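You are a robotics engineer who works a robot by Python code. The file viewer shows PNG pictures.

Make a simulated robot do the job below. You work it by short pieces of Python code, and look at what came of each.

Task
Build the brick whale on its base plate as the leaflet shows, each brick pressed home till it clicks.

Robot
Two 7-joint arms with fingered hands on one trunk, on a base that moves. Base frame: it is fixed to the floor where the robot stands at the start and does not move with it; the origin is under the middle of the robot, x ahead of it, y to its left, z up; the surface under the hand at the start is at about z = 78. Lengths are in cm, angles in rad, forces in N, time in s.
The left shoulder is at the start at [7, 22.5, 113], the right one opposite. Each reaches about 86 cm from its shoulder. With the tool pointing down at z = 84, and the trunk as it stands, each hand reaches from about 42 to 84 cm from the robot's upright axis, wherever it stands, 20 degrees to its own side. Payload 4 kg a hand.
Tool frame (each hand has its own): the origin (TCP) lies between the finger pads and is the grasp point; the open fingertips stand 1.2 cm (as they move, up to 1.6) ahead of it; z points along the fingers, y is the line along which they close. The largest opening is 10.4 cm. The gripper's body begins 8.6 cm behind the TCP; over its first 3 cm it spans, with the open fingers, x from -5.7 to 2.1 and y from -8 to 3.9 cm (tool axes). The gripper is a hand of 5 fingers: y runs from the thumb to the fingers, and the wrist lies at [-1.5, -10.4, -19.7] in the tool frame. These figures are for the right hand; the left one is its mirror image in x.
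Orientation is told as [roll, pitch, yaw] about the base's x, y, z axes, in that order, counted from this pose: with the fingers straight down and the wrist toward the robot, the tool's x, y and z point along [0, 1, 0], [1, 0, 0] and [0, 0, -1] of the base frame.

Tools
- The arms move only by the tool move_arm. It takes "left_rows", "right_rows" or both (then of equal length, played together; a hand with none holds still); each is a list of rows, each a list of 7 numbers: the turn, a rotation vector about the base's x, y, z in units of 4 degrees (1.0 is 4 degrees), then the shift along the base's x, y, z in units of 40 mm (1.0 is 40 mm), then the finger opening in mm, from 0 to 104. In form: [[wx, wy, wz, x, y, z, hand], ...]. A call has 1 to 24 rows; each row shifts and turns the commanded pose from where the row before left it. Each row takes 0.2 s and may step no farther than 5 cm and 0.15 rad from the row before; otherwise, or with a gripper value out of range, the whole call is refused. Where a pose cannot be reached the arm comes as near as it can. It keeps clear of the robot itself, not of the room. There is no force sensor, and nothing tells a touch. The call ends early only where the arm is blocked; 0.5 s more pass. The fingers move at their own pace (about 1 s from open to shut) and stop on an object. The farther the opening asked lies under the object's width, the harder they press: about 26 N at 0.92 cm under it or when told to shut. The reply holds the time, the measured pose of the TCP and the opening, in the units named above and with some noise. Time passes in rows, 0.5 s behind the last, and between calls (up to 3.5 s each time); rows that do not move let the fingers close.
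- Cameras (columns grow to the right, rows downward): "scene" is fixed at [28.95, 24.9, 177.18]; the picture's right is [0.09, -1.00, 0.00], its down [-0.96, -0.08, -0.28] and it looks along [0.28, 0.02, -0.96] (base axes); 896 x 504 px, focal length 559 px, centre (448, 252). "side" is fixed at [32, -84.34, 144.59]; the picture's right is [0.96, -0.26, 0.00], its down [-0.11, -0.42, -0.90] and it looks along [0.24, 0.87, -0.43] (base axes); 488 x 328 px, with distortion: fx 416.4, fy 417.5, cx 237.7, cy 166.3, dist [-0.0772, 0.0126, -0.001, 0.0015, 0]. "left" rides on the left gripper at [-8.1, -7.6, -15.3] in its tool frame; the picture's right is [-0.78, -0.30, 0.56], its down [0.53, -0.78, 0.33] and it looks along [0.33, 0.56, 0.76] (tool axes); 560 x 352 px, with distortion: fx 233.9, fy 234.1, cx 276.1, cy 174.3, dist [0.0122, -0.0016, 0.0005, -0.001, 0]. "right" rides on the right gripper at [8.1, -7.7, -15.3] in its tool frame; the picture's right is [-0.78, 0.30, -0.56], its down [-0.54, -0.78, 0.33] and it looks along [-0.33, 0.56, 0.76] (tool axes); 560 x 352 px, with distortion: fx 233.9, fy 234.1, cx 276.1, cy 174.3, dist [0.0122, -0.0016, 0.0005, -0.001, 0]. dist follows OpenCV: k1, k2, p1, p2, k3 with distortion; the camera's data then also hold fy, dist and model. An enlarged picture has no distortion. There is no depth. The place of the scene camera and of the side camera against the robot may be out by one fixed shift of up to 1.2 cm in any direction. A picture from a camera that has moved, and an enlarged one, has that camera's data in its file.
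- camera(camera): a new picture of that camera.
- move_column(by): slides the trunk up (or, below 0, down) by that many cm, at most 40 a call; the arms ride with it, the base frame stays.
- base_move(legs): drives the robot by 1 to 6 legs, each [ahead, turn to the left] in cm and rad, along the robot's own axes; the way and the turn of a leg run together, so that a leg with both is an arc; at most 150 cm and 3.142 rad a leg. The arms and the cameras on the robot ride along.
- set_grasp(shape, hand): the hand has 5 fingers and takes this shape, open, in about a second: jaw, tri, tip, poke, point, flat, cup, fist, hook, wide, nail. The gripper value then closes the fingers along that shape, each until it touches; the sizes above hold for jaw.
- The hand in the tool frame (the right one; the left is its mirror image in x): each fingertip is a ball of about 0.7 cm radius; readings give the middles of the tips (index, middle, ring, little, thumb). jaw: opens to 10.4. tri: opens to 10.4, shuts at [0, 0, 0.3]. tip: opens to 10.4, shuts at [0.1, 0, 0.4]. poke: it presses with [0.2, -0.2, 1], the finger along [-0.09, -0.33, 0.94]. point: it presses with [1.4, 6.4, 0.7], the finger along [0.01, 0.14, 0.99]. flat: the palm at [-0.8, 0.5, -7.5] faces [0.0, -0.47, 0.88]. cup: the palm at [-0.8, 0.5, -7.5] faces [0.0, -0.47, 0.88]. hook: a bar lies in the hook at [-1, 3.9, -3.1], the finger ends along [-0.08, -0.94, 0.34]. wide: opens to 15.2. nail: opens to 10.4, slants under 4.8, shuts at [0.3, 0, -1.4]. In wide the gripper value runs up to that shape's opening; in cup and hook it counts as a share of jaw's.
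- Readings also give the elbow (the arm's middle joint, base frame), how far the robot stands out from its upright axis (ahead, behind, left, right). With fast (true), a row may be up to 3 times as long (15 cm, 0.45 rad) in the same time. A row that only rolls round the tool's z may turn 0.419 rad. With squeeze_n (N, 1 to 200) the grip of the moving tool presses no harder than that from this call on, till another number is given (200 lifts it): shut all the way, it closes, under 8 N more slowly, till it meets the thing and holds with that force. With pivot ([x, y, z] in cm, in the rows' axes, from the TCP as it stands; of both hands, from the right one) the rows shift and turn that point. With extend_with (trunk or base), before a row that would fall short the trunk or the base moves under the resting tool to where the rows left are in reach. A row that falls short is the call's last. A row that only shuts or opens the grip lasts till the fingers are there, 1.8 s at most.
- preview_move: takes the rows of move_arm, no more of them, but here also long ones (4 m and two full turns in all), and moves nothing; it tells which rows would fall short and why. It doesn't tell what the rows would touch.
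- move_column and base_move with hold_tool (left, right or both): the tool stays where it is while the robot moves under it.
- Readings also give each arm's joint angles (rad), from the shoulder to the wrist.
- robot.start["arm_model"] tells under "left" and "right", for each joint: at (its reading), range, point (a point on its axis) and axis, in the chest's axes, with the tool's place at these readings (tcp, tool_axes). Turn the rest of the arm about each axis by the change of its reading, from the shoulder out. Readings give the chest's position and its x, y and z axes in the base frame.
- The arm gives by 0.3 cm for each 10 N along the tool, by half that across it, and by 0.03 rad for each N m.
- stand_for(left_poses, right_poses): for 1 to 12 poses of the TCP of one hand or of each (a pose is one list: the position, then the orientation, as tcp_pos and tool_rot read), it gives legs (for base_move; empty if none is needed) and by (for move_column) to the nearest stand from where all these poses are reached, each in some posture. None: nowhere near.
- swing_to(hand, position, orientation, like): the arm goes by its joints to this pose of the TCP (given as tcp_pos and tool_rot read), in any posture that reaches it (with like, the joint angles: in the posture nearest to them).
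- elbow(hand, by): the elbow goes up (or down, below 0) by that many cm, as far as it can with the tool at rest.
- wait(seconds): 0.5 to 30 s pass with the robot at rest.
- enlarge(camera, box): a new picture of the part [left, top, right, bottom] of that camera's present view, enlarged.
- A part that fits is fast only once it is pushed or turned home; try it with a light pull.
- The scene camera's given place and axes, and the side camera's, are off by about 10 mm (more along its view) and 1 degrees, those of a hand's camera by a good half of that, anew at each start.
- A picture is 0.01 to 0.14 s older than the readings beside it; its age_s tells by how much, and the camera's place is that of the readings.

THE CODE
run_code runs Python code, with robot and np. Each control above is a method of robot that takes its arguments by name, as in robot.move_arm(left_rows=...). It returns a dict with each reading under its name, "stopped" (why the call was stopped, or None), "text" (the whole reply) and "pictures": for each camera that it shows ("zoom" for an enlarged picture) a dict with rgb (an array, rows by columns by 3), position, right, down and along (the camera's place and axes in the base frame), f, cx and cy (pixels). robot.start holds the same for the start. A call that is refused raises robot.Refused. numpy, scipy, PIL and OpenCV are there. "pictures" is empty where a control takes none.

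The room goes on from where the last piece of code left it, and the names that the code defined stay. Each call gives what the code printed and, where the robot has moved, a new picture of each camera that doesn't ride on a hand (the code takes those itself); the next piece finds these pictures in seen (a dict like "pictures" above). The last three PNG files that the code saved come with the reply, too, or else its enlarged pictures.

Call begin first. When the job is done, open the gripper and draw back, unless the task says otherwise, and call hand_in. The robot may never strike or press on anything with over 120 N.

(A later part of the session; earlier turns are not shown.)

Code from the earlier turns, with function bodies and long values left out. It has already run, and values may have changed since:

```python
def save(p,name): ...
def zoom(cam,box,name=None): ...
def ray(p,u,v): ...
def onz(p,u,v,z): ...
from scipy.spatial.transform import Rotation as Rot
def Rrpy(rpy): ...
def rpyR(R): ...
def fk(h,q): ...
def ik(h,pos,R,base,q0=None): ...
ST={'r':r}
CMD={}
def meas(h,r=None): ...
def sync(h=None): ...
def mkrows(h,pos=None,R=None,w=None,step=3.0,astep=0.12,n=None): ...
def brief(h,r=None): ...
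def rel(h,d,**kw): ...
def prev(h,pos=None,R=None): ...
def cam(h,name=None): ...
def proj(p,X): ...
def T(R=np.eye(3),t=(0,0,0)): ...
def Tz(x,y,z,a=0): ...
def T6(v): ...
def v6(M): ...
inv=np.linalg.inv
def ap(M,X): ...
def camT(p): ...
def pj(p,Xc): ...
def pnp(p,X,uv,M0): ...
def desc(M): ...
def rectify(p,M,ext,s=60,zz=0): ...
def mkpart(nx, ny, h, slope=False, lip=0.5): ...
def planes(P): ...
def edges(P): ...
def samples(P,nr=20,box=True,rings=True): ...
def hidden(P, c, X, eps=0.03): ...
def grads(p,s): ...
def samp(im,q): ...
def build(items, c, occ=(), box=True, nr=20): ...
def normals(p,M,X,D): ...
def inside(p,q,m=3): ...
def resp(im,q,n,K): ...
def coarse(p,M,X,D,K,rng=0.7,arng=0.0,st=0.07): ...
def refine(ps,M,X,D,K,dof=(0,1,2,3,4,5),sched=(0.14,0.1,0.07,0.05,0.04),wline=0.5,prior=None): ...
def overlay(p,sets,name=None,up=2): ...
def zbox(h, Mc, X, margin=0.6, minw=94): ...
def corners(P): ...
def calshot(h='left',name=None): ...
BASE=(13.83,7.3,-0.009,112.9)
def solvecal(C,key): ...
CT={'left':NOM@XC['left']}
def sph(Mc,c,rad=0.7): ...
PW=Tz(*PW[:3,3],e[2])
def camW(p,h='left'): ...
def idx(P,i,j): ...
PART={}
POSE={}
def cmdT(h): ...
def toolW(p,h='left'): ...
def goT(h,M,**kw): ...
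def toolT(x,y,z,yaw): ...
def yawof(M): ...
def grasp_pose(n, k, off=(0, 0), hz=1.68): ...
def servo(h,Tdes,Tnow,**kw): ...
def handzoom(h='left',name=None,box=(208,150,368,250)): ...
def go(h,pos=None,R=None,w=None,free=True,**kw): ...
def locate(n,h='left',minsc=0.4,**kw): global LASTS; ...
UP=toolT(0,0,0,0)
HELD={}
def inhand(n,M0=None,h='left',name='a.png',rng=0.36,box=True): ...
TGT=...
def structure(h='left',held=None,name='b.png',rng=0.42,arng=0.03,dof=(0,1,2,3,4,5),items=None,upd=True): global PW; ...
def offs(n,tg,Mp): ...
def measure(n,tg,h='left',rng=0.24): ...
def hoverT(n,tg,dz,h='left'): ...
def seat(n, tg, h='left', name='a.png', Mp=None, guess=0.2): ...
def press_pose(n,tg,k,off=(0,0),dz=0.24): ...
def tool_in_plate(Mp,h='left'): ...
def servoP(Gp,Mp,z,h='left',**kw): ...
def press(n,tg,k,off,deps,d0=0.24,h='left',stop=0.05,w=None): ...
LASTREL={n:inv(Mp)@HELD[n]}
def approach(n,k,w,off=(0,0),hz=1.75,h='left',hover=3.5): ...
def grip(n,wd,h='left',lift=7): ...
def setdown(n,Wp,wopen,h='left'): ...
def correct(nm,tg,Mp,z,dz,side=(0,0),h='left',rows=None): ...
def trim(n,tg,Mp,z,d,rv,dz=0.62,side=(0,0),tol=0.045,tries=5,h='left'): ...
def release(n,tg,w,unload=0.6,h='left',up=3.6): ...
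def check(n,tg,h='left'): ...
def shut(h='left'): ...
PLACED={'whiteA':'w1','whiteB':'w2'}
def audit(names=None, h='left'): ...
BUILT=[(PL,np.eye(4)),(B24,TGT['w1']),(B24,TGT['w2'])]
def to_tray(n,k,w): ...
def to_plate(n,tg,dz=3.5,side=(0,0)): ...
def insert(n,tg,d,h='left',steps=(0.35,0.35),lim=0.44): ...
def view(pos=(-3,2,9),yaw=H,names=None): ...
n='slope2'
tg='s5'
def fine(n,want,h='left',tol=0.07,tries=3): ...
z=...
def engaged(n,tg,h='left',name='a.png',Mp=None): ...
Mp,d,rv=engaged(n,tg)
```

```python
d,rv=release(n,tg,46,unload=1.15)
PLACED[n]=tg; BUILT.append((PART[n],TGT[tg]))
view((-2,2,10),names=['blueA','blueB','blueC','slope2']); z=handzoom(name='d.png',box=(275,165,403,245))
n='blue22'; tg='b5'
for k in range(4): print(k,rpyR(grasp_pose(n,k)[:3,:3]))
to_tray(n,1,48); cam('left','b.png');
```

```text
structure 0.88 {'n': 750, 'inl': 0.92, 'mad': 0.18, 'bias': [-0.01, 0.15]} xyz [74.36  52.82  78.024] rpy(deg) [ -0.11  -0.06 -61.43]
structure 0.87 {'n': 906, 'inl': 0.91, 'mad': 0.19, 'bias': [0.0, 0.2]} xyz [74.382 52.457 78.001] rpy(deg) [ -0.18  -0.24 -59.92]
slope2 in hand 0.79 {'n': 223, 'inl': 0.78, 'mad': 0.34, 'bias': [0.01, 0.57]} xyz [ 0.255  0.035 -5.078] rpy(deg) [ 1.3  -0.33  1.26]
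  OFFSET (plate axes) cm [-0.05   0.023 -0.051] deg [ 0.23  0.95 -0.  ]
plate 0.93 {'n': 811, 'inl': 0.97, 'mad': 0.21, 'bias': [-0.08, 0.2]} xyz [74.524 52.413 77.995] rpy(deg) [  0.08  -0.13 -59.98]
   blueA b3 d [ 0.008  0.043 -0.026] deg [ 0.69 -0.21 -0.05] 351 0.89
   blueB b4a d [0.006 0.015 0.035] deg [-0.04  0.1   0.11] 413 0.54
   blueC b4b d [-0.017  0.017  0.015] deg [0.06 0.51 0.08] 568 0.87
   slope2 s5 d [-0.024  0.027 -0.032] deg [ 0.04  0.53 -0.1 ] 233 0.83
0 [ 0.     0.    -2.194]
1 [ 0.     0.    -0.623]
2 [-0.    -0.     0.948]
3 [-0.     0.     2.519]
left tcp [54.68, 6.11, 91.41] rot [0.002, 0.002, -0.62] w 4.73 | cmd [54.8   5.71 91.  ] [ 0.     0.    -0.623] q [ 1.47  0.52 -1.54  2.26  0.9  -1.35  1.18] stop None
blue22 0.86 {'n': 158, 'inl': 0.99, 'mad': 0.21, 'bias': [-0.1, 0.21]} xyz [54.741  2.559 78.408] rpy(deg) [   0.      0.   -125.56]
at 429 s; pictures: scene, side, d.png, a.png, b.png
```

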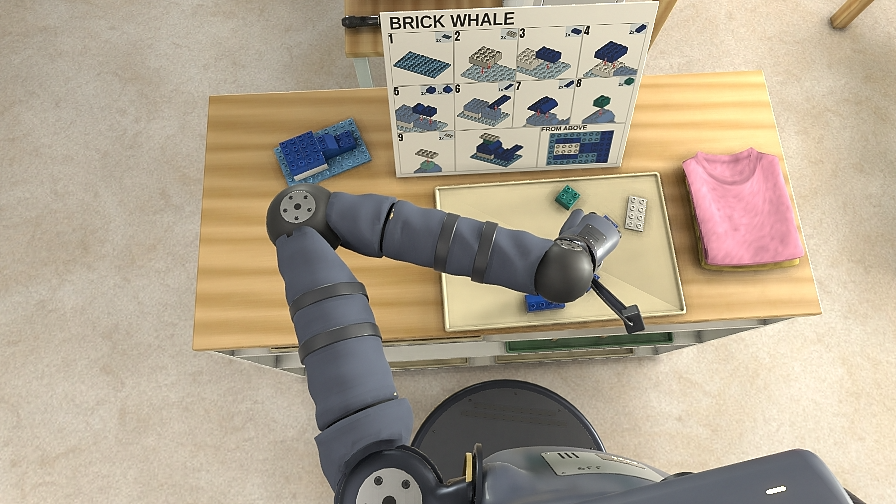

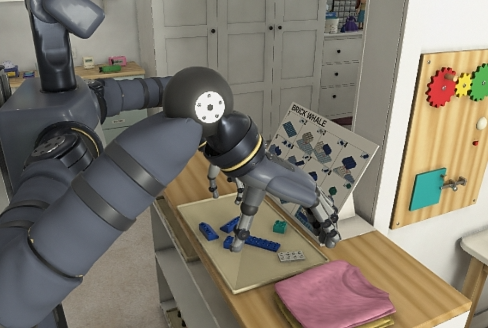

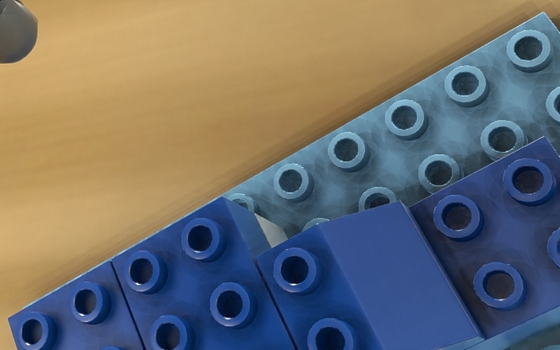

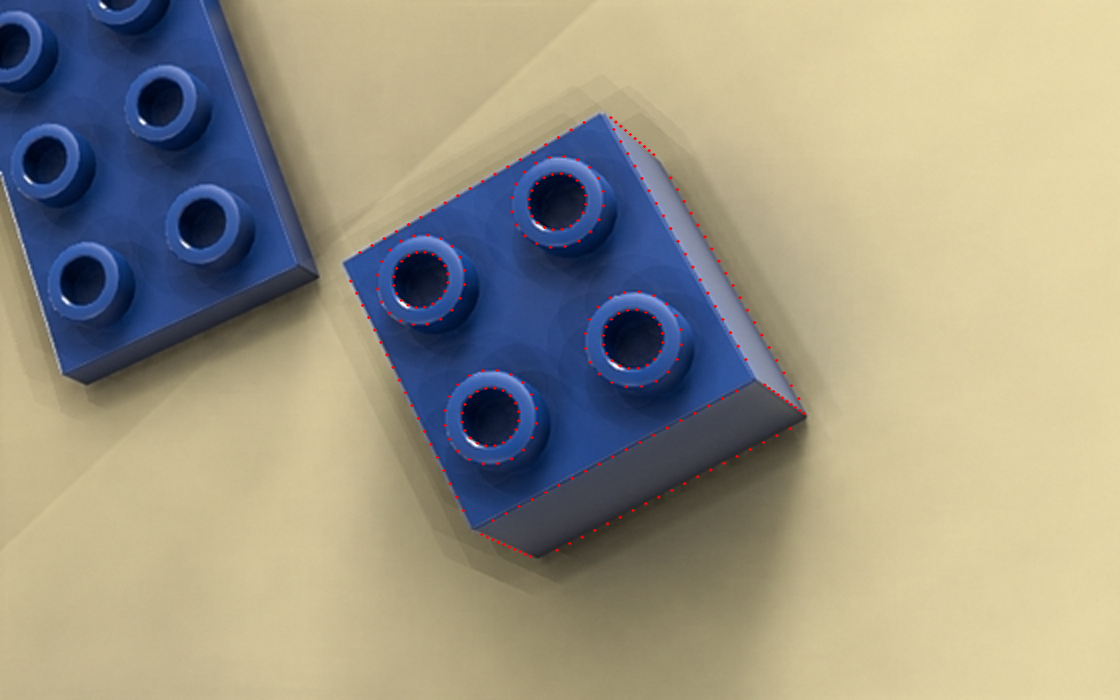

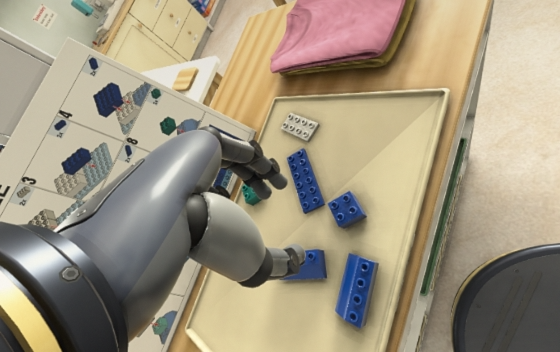

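```python
approach(n,1,46,hz=1.6); fine(n,(0,0,-1.6),tol=0.1); grip(n,32)
Mp,z,d,rv=to_plate(n,tg,3.0,(0.4,0))
for dz,side in [(1.0,(0.25,0)),(0.7,(0.03,0))]:
    correct(n,tg,Mp,z,dz,side); Mp,z,d,rv=measure(n,tg)
```

```text
yaw [ 0.     0.    -0.621]
blue22 0.84 {'n': 156, 'inl': 0.97, 'mad': 0.19, 'bias': [-0.02, 0.22]} xyz [54.911  2.548 78.25 ] rpy(deg) [   0.      0.   -125.67]
blue22 0.79 {'n': 152, 'inl': 0.94, 'mad': 0.18, 'bias': [-0.02, 0.14]} xyz [54.826  2.56  78.282] rpy(deg) [   0.      0.   -125.56]
left tcp [54.96, 2.72, 79.76] rot [0.001, 0.003, -0.62] w 4.62 | cmd [54.84  2.62 79.47] [-0.005 -0.001 -0.621] q [ 1.26  0.4  -1.72  2.09  0.57 -1.23  1.25] stop None
blue22 in hand 0.76 {'n': 333, 'inl': 0.86, 'mad': 0.27, 'bias': [-0.07, 0.32]} xyz [ 0.062  0.045 -1.515] rpy(deg) [  0.27   0.34 -89.92]
blue22 in hand 0.75 {'n': 326, 'inl': 0.84, 'mad': 0.28, 'bias': [-0.08, 0.35]} xyz [ 0.063  0.045 -1.518] rpy(deg) [  0.26   0.32 -89.93]
2.52 [[-0.84, 2.07, 0.34], [0.81, 2.08, 0.45], [2.48, -0.68, -5.99], [3.56, -0.74, -6.69], [-0.06, -1.93, 0.37]]
left tcp [54.87, 2.79, 86.92] rot [0.002, 0.001, -0.62] w 2.59 | cmd [54.84  2.62 86.47] [-0.005 -0.001 -0.621] q [ 1.38  0.41 -1.61  2.17  0.76 -1.32  1.23] stop None
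blue22 in hand 0.74 {'n': 320, 'inl': 0.81, 'mad': 0.29, 'bias': [-0.04, 0.32]} xyz [ 0.147  0.062 -1.493] rpy(deg) [ -0.67   0.66 -89.94]
[76.868 47.837 84.967] [-0.012 -0.012  0.524]
left tcp [76.84, 47.79, 85.27] rot [-0.015, -0.011, 0.522] w 2.48 | cmd [76.87 47.84 84.97] [-0.012 -0.012  0.524] q [ 1.37  1.05 -1.53  1.55  0.86 -1.13  1.22] stop None
blue22 in hand 0.68 {'n': 315, 'inl': 0.77, 'mad': 0.34, 'bias': [-0.07, 0.35]} xyz [ 0.137  0.055 -1.51 ] rpy(deg) [  0.2    0.11 -90.74]
structure 0.88 {'n': 623, 'inl': 0.94, 'mad': 0.18, 'bias': [0.02, 0.21]} xyz [74.454 52.42  77.945] rpy(deg) [ -0.28  -0.12 -60.06]
  OFFSET (plate axes) cm [ 0.447 -0.185  3.27 ] deg [ 1.06 -0.6  -0.84]
blue22 in hand 0.69 {'n': 314, 'inl': 0.75, 'mad': 0.36, 'bias': [-0.07, 0.34]} xyz [ 0.138  0.049 -1.506] rpy(deg) [  0.25   0.04 -90.76]
structure 0.86 {'n': 574, 'inl': 0.91, 'mad': 0.18, 'bias': [0.03, 0.21]} xyz [74.474 52.461 78.053] rpy(deg) [ -0.18  -0.04 -60.04]
  OFFSET (plate axes) cm [0.217 0.128 1.049] deg [-0.03  0.18  0.15]
blue22 in hand 0.7 {'n': 313, 'inl': 0.72, 'mad': 0.34, 'bias': [-0.06, 0.34]} xyz [ 0.132  0.051 -1.503] rpy(deg) [  0.14   0.14 -90.71]
structure 0.81 {'n': 538, 'inl': 0.85, 'mad': 0.19, 'bias': [0.05, 0.18]} xyz [74.531 52.477 78.119] rpy(deg) [ -0.13  -0.24 -60.05]
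  OFFSET (plate axes) cm [-0.034 -0.136  0.783] deg [-0.14  0.27  0.23]
at 451 s; pictures: scene, side, c.png, a.png, b.png
```

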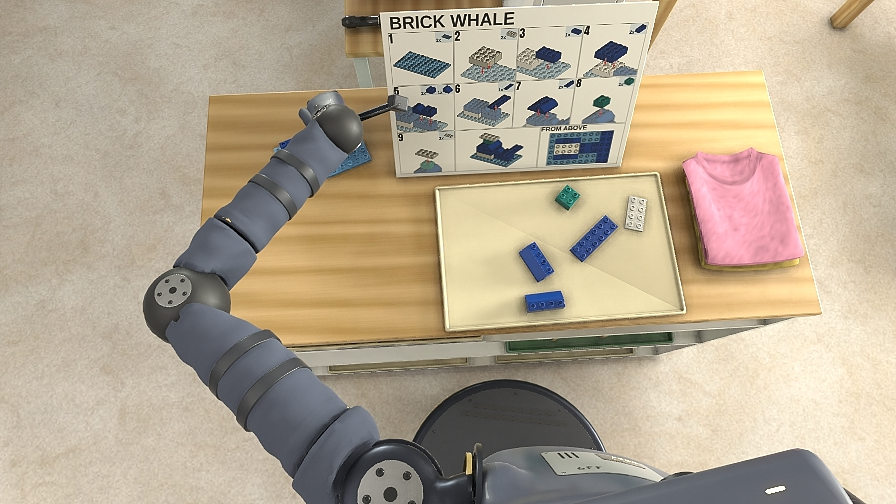

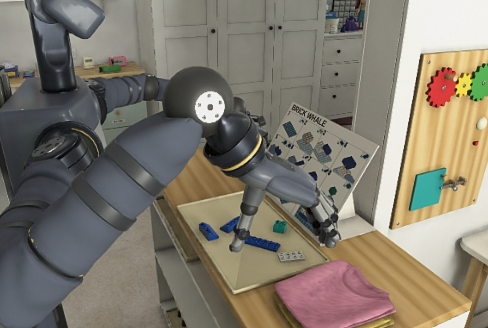

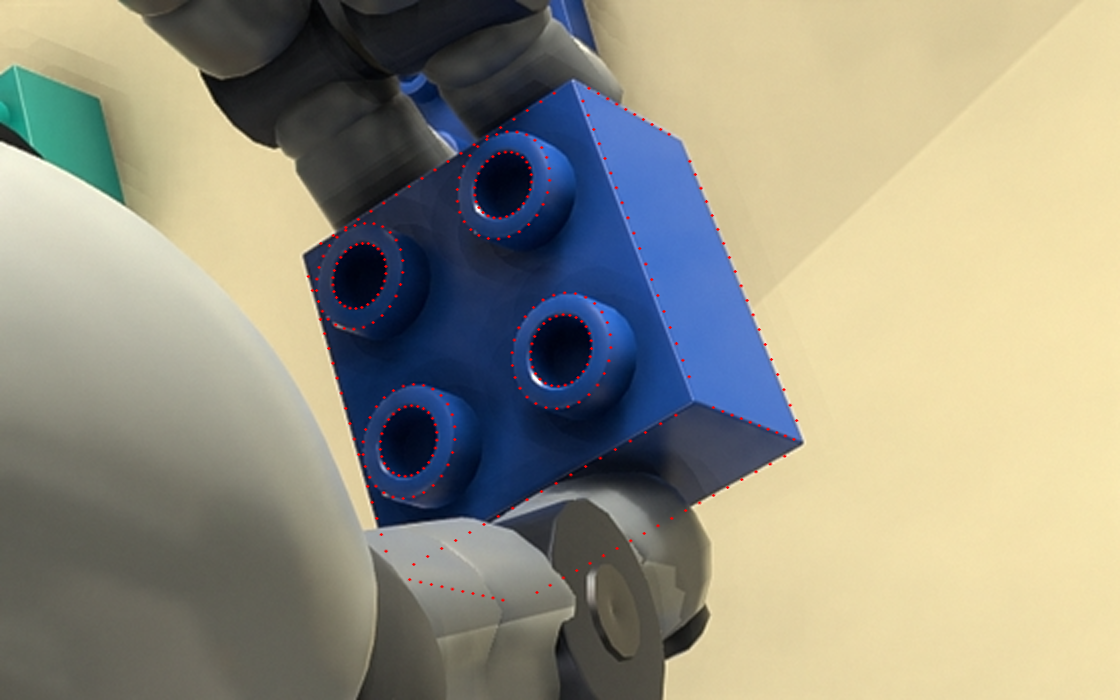

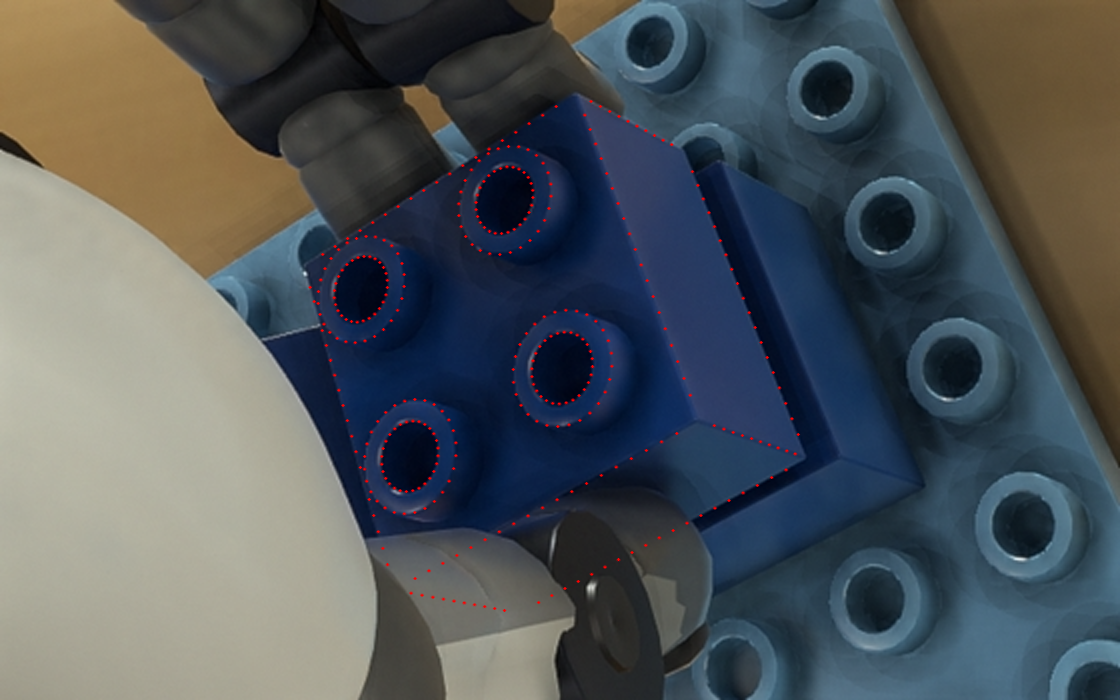

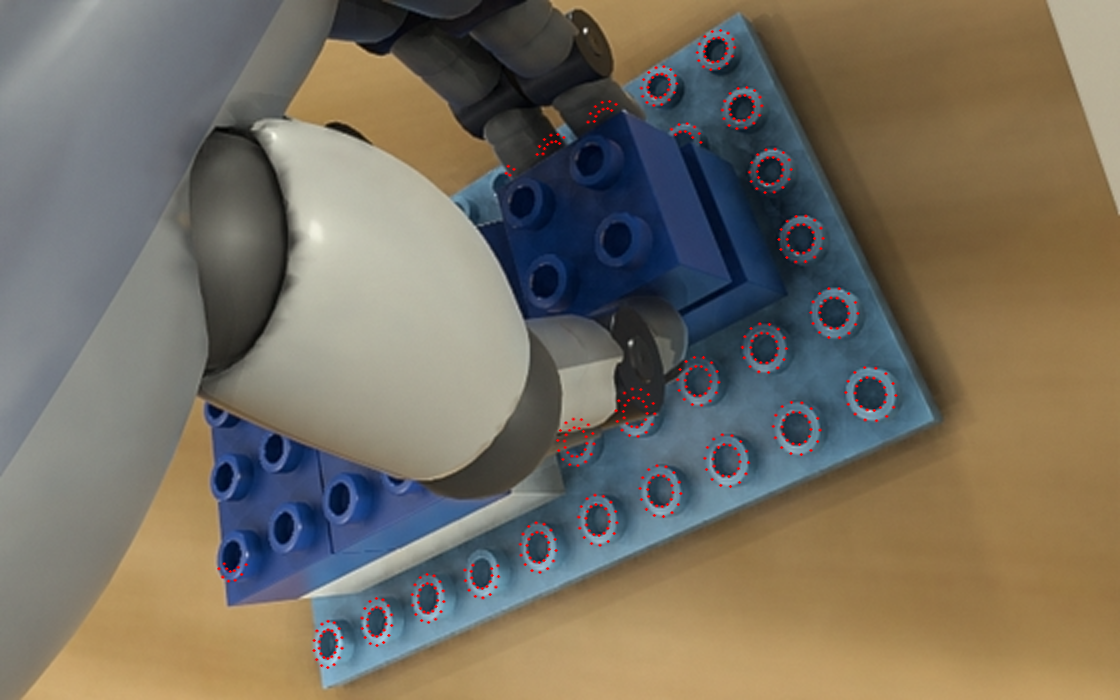

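```python
def trim(n,tg,Mp,z,d,rv,dz=0.64,side=(0,0),tol=0.055,tries=5,h='left',gain=0.5):
    for i in range(tries):
        if np.abs(d[:2]-side).max()<tol and abs(rv[2])<1.0 and abs(d[2]-dz)<0.16: break
        Cw=camW(z,h); des=Cw@Mp@Tz(side[0],side[1],dz)@TGT[tg]; now=Cw@HELD[n]
        dl=(des[:3,3]-now[:3,3])*[gain,gain,0.8]; dr=Rot.from_rotvec(0.5*Rot.from_matrix(des[:3,:3]@now[:3,:3].T).as_rotvec()).as_matrix()
        go(h,CMD[h][0]+dl,dr@CMD[h][1] if np.abs(rv).max()>0.6 else None,n=2,quiet=True)
        Mp,z,d,rv=measure(n,tg,h)
    return Mp,z,d,rv
Mp,z,d,rv=trim(n,tg,Mp,z,d,rv,dz=0.64,side=(0.0,0.02))
Mp,z,d,rv=insert(n,tg,d)
assert d[2]<0.4
for s in [0.35,0.35,0.3]:
    rel('left',[0,0,-s],n=2,free=False); robot.wait(seconds=0.5); Mp,d,rv=engaged(n,tg); hz=(UP@CT['left']@HELD[n])[2,3]; print(hz)
    if d[2]<0.05 or hz>-1.0 or np.abs(rv[:2]).max()>4: break
```

```text
blue22 in hand 0.7 {'n': 311, 'inl': 0.73, 'mad': 0.35, 'bias': [-0.03, 0.33]} xyz [ 0.133  0.052 -1.504] rpy(deg) [  0.16   0.14 -90.72]
structure 0.78 {'n': 548, 'inl': 0.84, 'mad': 0.18, 'bias': [0.03, 0.2]} xyz [74.403 52.491 78.052] rpy(deg) [ -0.17  -0.05 -59.98]
  OFFSET (plate axes) cm [-0.035 -0.025  0.587] deg [-0.17  0.25  0.2 ]
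blue22 in hand 0.69 {'n': 326, 'inl': 0.78, 'mad': 0.33, 'bias': [-0.05, 0.39]} xyz [ 0.147  0.023 -1.491] rpy(deg) [ -0.01   1.14 -88.93]
structure 0.8 {'n': 557, 'inl': 0.85, 'mad': 0.19, 'bias': [0.03, 0.18]} xyz [74.518 52.475 78.161] rpy(deg) [ -0.16  -0.13 -60.04]
  OFFSET (plate axes) cm [-0.038  0.024  0.336] deg [-0.25  1.29  2.04]
blue22 in hand 0.69 {'n': 318, 'inl': 0.76, 'mad': 0.29, 'bias': [-0.05, 0.29]} xyz [ 0.13   0.054 -1.461] rpy(deg) [ -0.13   0.92 -90.44]
structure 0.7 {'n': 542, 'inl': 0.84, 'mad': 0.17, 'bias': [0.01, 0.17]} xyz [74.324 52.332 78.003] rpy(deg) [ -0.14  -0.07 -59.75]
  OFFSET (plate axes) cm [-0.061  0.043  0.262] deg [-0.3   0.98  0.19]
blue22 in hand 0.69 {'n': 323, 'inl': 0.77, 'mad': 0.35, 'bias': [-0.05, 0.42]} xyz [ 0.109  0.091 -1.384] rpy(deg) [  0.12   1.56 -90.57]
structure 0.8 {'n': 550, 'inl': 0.85, 'mad': 0.18, 'bias': [0.04, 0.19]} xyz [74.447 52.348 78.04 ] rpy(deg) [ -0.18  -0.11 -59.75]
  OFFSET (plate axes) cm [-0.065  0.04   0.215] deg [0.14 1.56 0.09]
left tcp [76.86, 48.24, 81.76] rot [-0.001, 0.0, 0.541] w 2.67 | cmd [76.82 48.21 80.9 ] [-0.004  0.006  0.536] q [ 1.31  1.02 -1.54  1.49  0.83 -1.09  1.25] stop None
structure 0.74 {'n': 548, 'inl': 0.82, 'mad': 0.2, 'bias': [0.03, 0.19]} xyz [74.523 52.383 78.001] rpy(deg) [ -0.21  -0.13 -59.65]
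engaged {'n': 277, 'inl': 0.62, 'mad': 0.53, 'bias': [0.01, 0.31]}
  OFFSET (plate axes) cm [-0.025  0.025 -0.005] deg [0.32 0.66 0.  ]
-1.3357702797619737
at 457 s; pictures: scene, side, b.png, a.png
```

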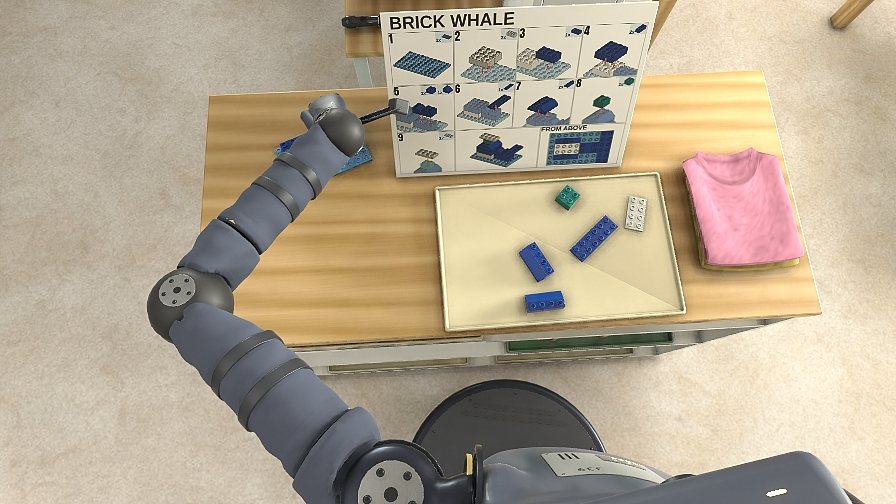

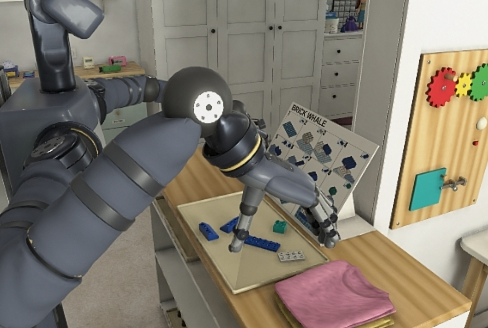

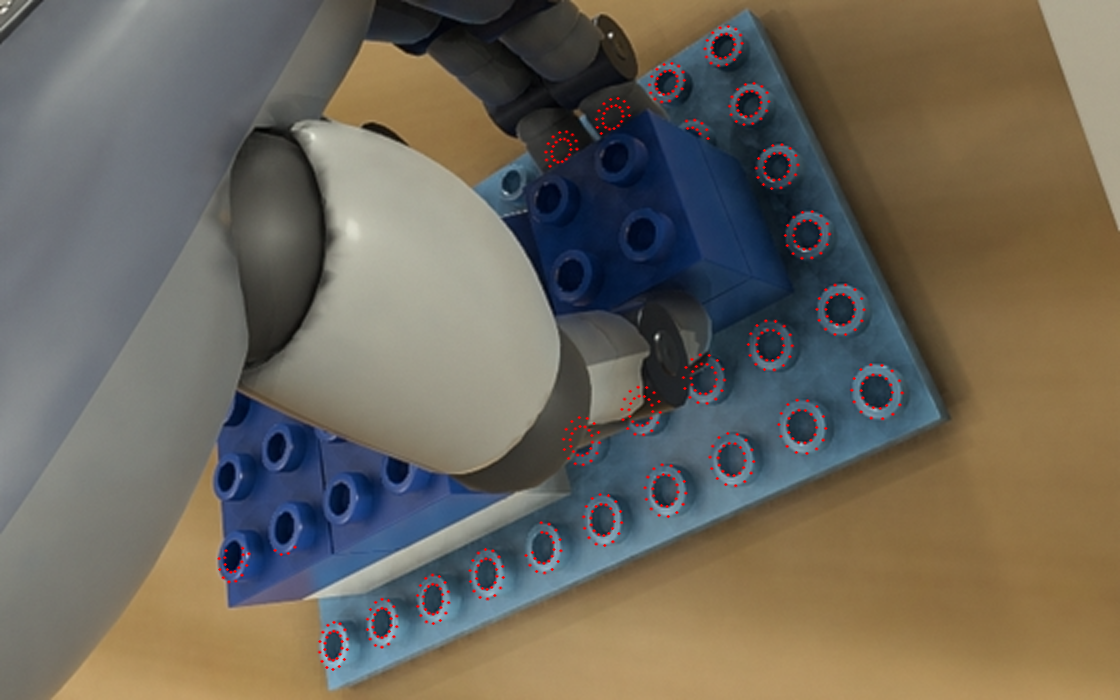

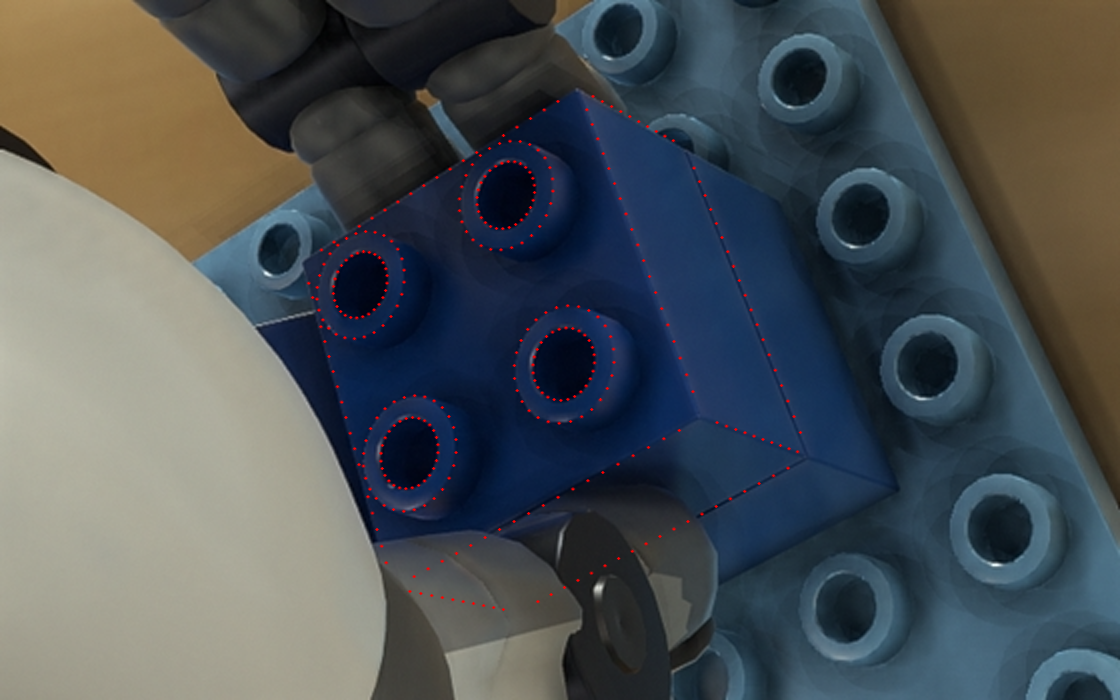

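```python
rel('left',[0,0,-0.3],n=2,free=False,quiet=True); robot.wait(seconds=0.5); Mp,d,rv=engaged(n,tg)
d,rv=release(n,tg,46,unload=1.0)
PLACED[n]=tg; BUILT.append((PART[n],TGT[tg]))
view((0,2,10),names=['blueA','blueC','slope2','blue22'])
n='bplate'; tg='p6'
to_tray(n,0,104); r=go('left',w=104); r=robot.wait(seconds=1); print(r['left_fingertips'])
approach(n,0,104,off=(0,0.35),hz=2.3,hover=2.5); print(ST['r']['left_fingertips'])
```

```text
structure 0.75 {'n': 531, 'inl': 0.81, 'mad': 0.19, 'bias': [0.03, 0.17]} xyz [74.388 52.271 77.95 ] rpy(deg) [ -0.17  -0.14 -59.67]
engaged {'n': 304, 'inl': 0.69, 'mad': 0.46, 'bias': [-0.06, 0.31]}
  OFFSET (plate axes) cm [-0.025  0.025 -0.015] deg [0.22 0.18 0.  ]
structure 0.77 {'n': 546, 'inl': 0.83, 'mad': 0.2, 'bias': [0.04, 0.18]} xyz [74.39  52.275 77.957] rpy(deg) [ -0.13  -0.15 -59.68]
structure 0.79 {'n': 648, 'inl': 0.85, 'mad': 0.17, 'bias': [-0.01, 0.2]} xyz [74.493 52.231 78.056] rpy(deg) [ -0.13  -0.09 -59.75]
blue22 in hand 0.81 {'n': 348, 'inl': 0.86, 'mad': 0.39, 'bias': [0.07, 0.42]} xyz [ 0.18   0.067 -5.225] rpy(deg) [  0.21   0.53 -90.67]
  OFFSET (plate axes) cm [-0.054  0.018 -0.052] deg [-0.09  0.69 -0.01]
plate 0.89 {'n': 770, 'inl': 0.96, 'mad': 0.19, 'bias': [-0.06, 0.23]} xyz [74.35  52.279 77.98 ] rpy(deg) [ -0.11  -0.16 -59.64]
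   blueA b3 d [-0.029  0.046 -0.06 ] deg [1.08 0.96 0.39] 111 0.7
   blueC b4b d [-0.026  0.012  0.006] deg [0.13 0.58 0.07] 469 0.7
   slope2 s5 d [-0.029  0.015 -0.035] deg [ 0.03  0.6  -0.12] 213 0.87
   blue22 b5 d [-0.015  0.01  -0.034] deg [-0.08  0.34 -0.01] 342 0.9
left tcp [62.89, 4.31, 91.57] rot [0.006, 0.002, -0.719] w 9.57 | cmd [62.72  4.29 91.  ] [ 0.     0.    -0.719] q [ 1.48  0.48 -1.51  1.96  1.03 -1.17  0.85] stop None
bplate 0.93 {'n': 479, 'inl': 0.99, 'mad': 0.15, 'bias': [-0.07, 0.15]} xyz [62.619  1.192 78.389] rpy(deg) [  0.     0.   -41.07]
left tcp [62.92, 4.31, 91.6] rot [0.0, 0.0, -0.719] w 9.57 | cmd [62.72  4.29 91.  ] [ 0.     0.    -0.719] q [ 1.48  0.48 -1.51  1.95  1.03 -1.16  0.85] stop None
[[-0.9, 5.78, 0.24], [0.82, 5.95, 0.39], [2.46, -0.64, -5.56], [3.6, -0.79, -6.19], [-0.05, -6.02, 0.09]]
yaw [ 0.     0.    -0.717]
bplate 0.9 {'n': 467, 'inl': 0.97, 'mad': 0.14, 'bias': [0.03, 0.12]} xyz [62.821  1.323 78.253] rpy(deg) [  0.     0.   -41.14]
bplate 0.9 {'n': 464, 'inl': 0.96, 'mad': 0.15, 'bias': [0.05, 0.13]} xyz [62.676  1.176 78.429] rpy(deg) [  0.     0.   -41.17]
left tcp [63.05, 1.52, 80.75] rot [0.001, 0.002, -0.71] w 9.57 | cmd [63.04  1.5  80.3 ] [ 0.001  0.    -0.714] q [ 1.29  0.38 -1.64  1.82  0.77 -1.04  0.92] stop None
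bplate in hand 0.85 {'n': 816, 'inl': 0.87, 'mad': 0.16, 'bias': [0.04, 0.1]} xyz [ 0.052 -0.322 -2.359] rpy(deg) [ 0.23 -0.22 -0.48]
[[-0.9, 5.78, 0.24], [0.82, 5.95, 0.39], [2.46, -0.64, -5.56], [3.6, -0.79, -6.19], [-0.05, -6.02, 0.09]]
at 483 s; pictures: scene, side, a.png, b.png
```

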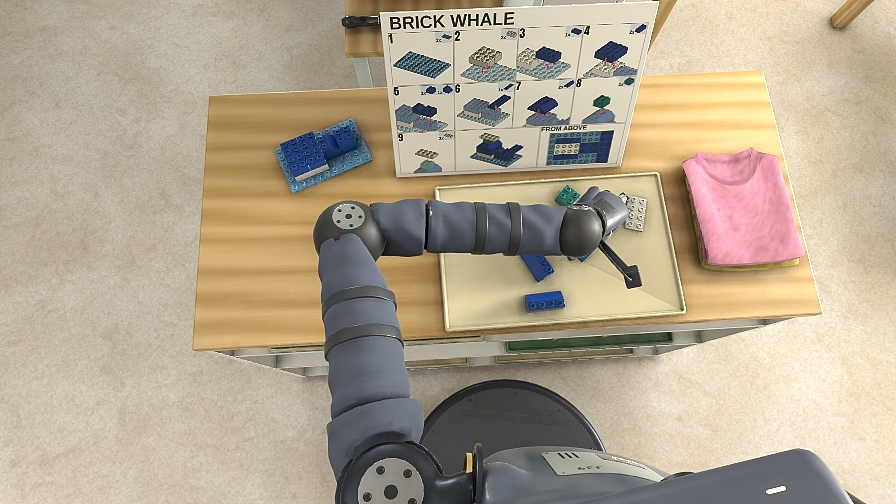

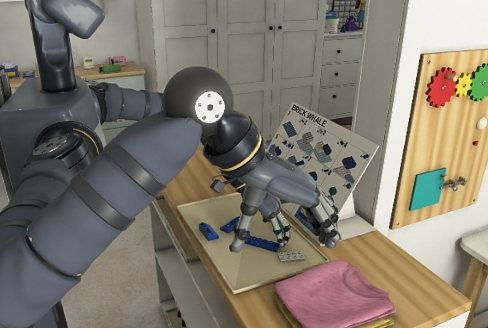

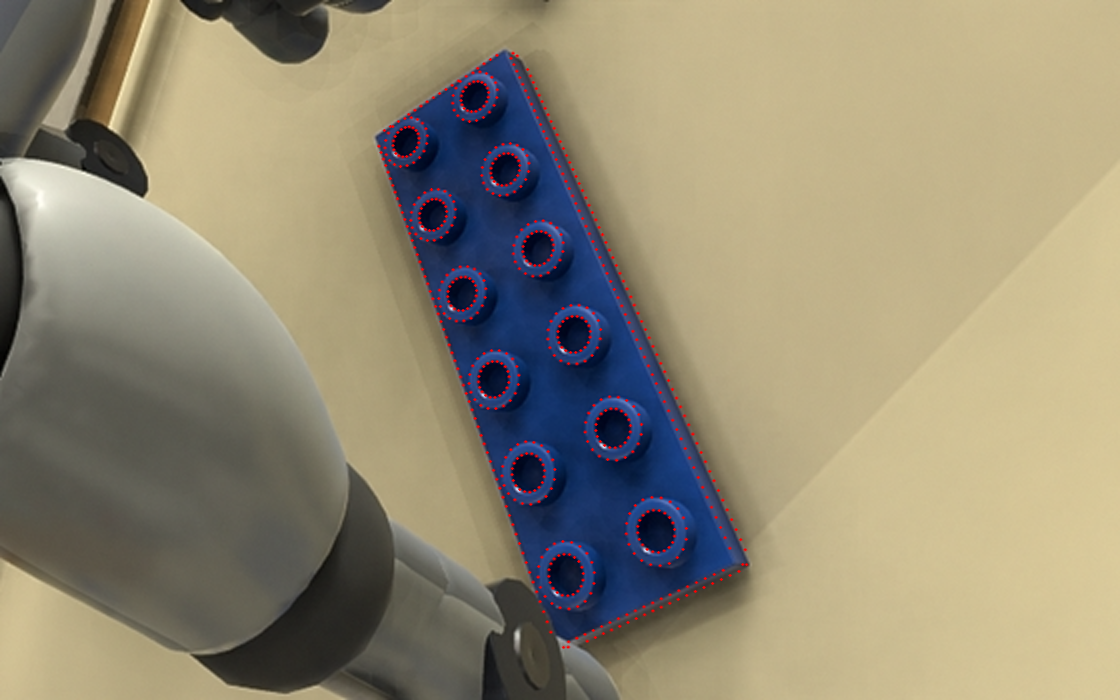

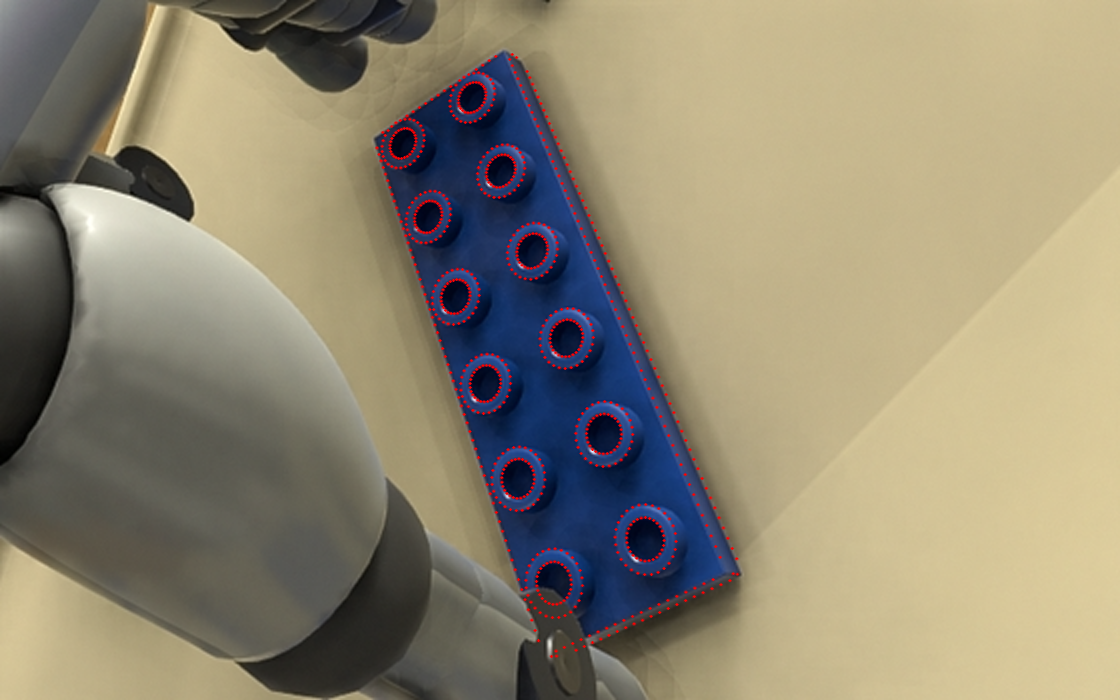

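```python
fine(n,(-0.05,-0.35,-1.65),tol=0.09); fine(n,(-0.05,-0.35,-1.06),tol=0.08,tries=3)
M,z,_=inhand(n,name='a.png'); brief('left')
r=go('left',w=84); print(r['left_fingertips']); M,z,_=inhand(n,name='b.png')
rel('left',[0,0,1.6],step=0.6,quiet=True); robot.wait(seconds=0.5); inhand(n,name='c.png');
```

```text
bplate in hand 0.86 {'n': 816, 'inl': 0.87, 'mad': 0.16, 'bias': [0.04, 0.11]} xyz [ 0.055 -0.325 -2.356] rpy(deg) [ 0.22 -0.23 -0.49]
bplate in hand 0.85 {'n': 802, 'inl': 0.86, 'mad': 0.16, 'bias': [0.05, 0.1]} xyz [-0.105 -0.418 -1.705] rpy(deg) [ 0.25 -0.14 -0.45]
bplate in hand 0.86 {'n': 813, 'inl': 0.87, 'mad': 0.17, 'bias': [0.03, 0.11]} xyz [-0.104 -0.422 -1.709] rpy(deg) [ 0.25 -0.17 -0.48]
bplate in hand 0.84 {'n': 788, 'inl': 0.83, 'mad': 0.16, 'bias': [0.07, 0.08]} xyz [-0.095 -0.324 -1.223] rpy(deg) [ 0.2  -0.   -0.45]
bplate in hand 0.84 {'n': 799, 'inl': 0.85, 'mad': 0.16, 'bias': [0.07, 0.08]} xyz [-0.075 -0.359 -1.127] rpy(deg) [ 0.19  0.22 -0.34]
bplate in hand 0.84 {'n': 794, 'inl': 0.83, 'mad': 0.16, 'bias': [0.07, 0.09]} xyz [-0.093 -0.377 -1.169] rpy(deg) [ 0.11  0.31 -0.34]
left tcp [63.25, 1.43, 79.58] rot [0.0, -0.006, -0.709] w 9.65 | cmd [63.03  1.48 78.93] [ 0.001  0.    -0.714] q [ 1.26  0.38 -1.64  1.8   0.74 -1.02  0.92] stop None
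left tcp [63.23, 1.5, 79.46] rot [0.0, -0.006, -0.709] w 8.89 | cmd [63.03  1.48 78.93] [ 0.001  0.    -0.714] q [ 1.26  0.38 -1.64  1.8   0.74 -1.01  0.92] stop None
[[-0.91, 5.17, 0.43], [0.89, 5.32, 0.39], [2.55, -0.72, -5.58], [3.61, -0.78, -6.23], [0.03, -5.27, 0.3]]
bplate in hand 0.84 {'n': 780, 'inl': 0.82, 'mad': 0.17, 'bias': [0.06, 0.11]} xyz [ 0.102 -0.438 -1.164] rpy(deg) [ 0.13  0.27 -0.93]
bplate in hand 0.11 {'n': 397, 'inl': 0.32, 'mad': 0.51, 'bias': [0.22, 0.15]} xyz [ 0.154 -0.583 -1.898] rpy(deg) [-2.64 -7.18 -6.31]
at 499 s; pictures: scene, side, a.png, b.png, c.png
```

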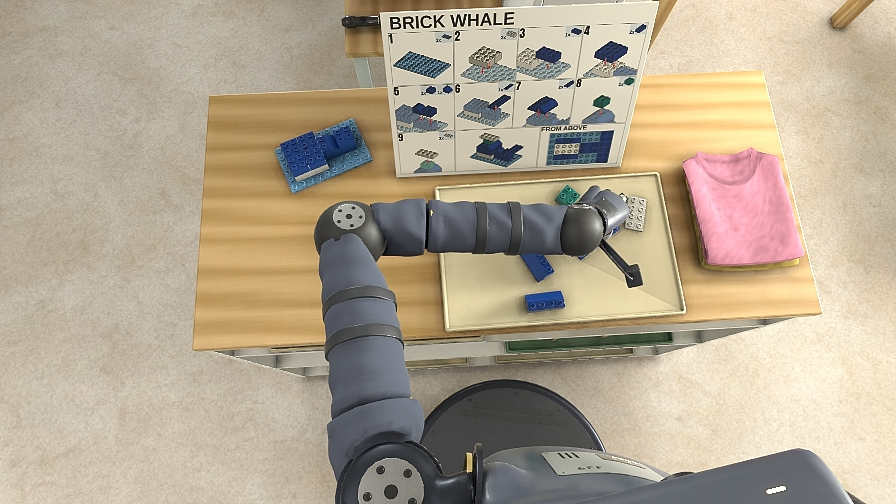

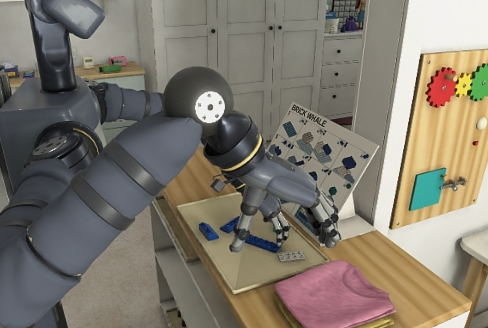

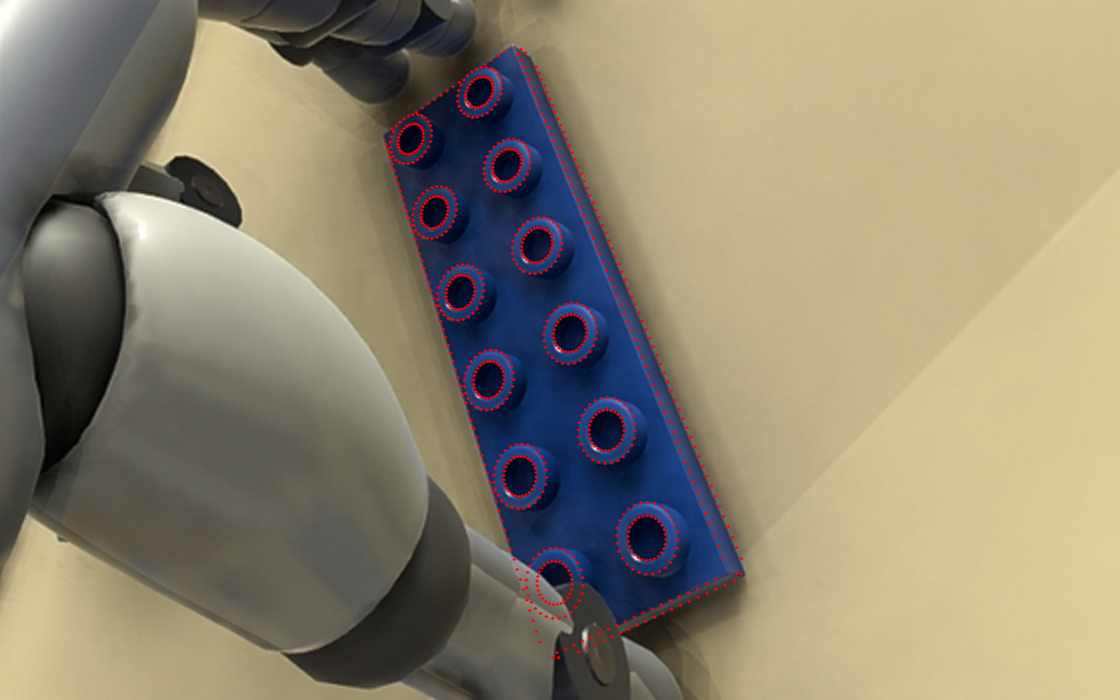

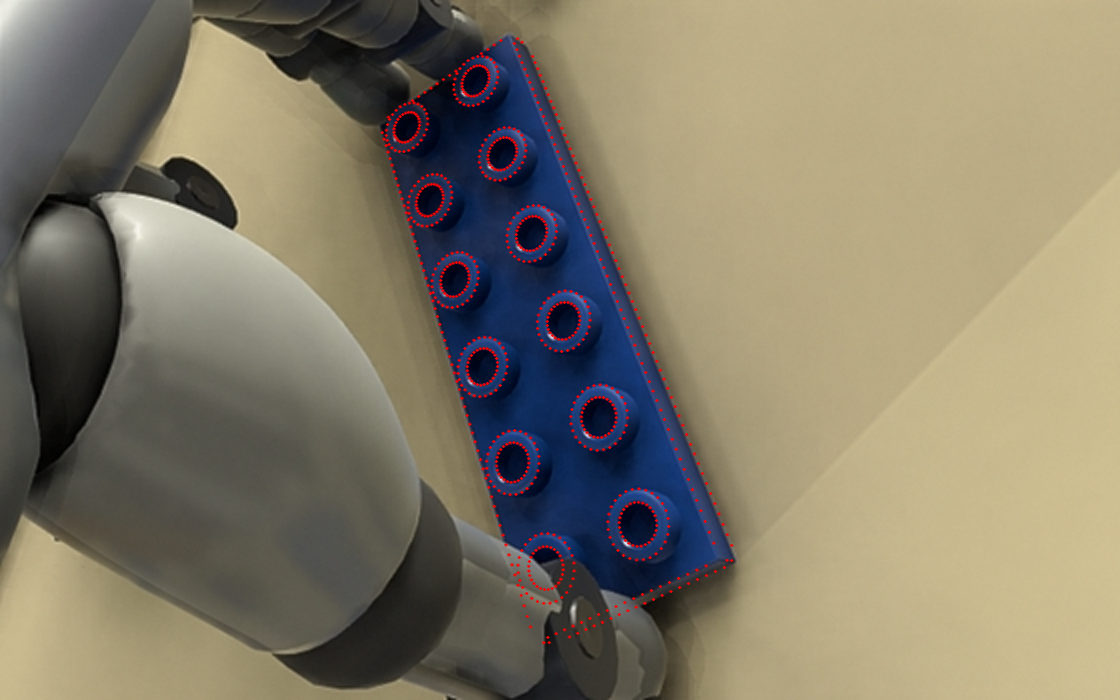

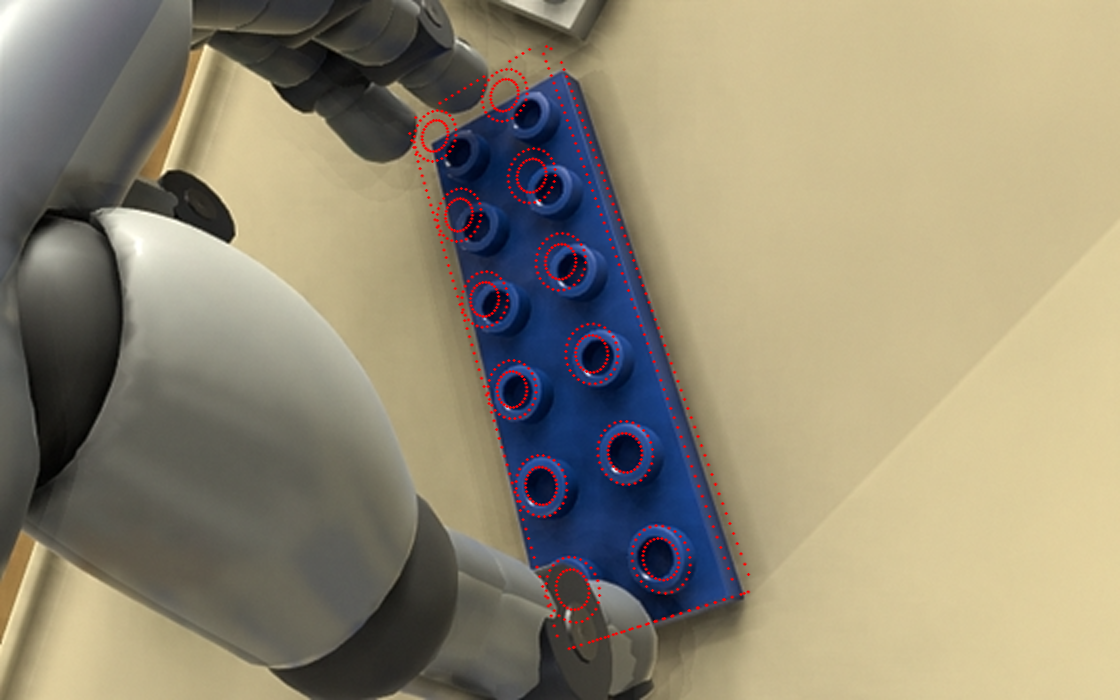

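```python
go('left',w=104,quiet=True); rel('left',[0,0,7],step=2); robot.wait(seconds=0.5)
POSE[n]=locate(n,name='a.png',rng=0.7,arng=0.12)[0]
for k in (1,3):
    G=grasp_pose(n,k,hz=0.8); print(k,rpyR(G[:3,:3])); prev('left',G[:3,3]+[0,0,7],G[:3,:3])
    print(ik('left',G[:3,3],G[:3,:3],BASE,ST['r']['left_joint angles']))
POSE['green']=locate('green',name='b.png')[0]
```

```text
left tcp [63.07, 1.4, 88.04] rot [-0.001, 0.002, -0.709] w 9.65 | cmd [63.03  1.48 87.53] [ 0.001  0.    -0.714] q [ 1.41  0.39 -1.55  1.88  0.92 -1.14  0.9 ] stop None
bplate 0.93 {'n': 476, 'inl': 0.99, 'mad': 0.13, 'bias': [-0.01, 0.12]} xyz [62.887  1.079 78.32 ] rpy(deg) [  0.    0.  -46.7]
1 [-0.    -0.     0.756]
every row is in reach
left fingertips at the last pose, as now bent (base frame): [[67.8, 4.5, 86.1], [66.7, 5.8, 86.0], [60.8, 2.5, 91.9], [59.9, 3.2, 92.6], [58.7, -2.9, 86.2]]
(array([ 1.182, -0.047, -1.579,  1.475,  0.674, -1.957,  2.199]), np.float64(4.245528285710682e-05))
3 [ 0.     0.    -2.386]
every row is in reach
left fingertips at the last pose, as now bent (base frame): [[58.1, -2.2, 86.1], [59.3, -3.6, 86.0], [65.2, -0.2, 91.9], [66.0, -0.9, 92.6], [67.3, 5.2, 86.2]]
(array([ 1.313,  0.12 , -1.594,  1.071,  2.026, -1.337, -1.541]), np.float64(0.0013971378149466487))
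green 0.06 {'n': 23, 'inl': 0.11, 'mad': 0.69, 'bias': [-0.1, 0.06]} xyz [71.336  6.52  75.954] rpy(deg) [   0.      0.   -123.37]
Traceback (most recent call last):
  File "code63", line 7, in <module>
    POSE['green']=locate('green',name='b.png')[0]
                  ~~~~~~^^^^^^^^^^^^^^^^^^^^^^
  File "code21", line 17, in locate
    if s<minsc or info['inl']<0.5: Image.fromarray(im).save('fail.png'); raise RuntimeError('poor fit')
                                                                         ^^^^^^^^^^^^^^^^^^^^^^^^^^^^^^
RuntimeError: poor fit
at 509 s; pictures: scene, side, a.png, b.png, fail.png
```

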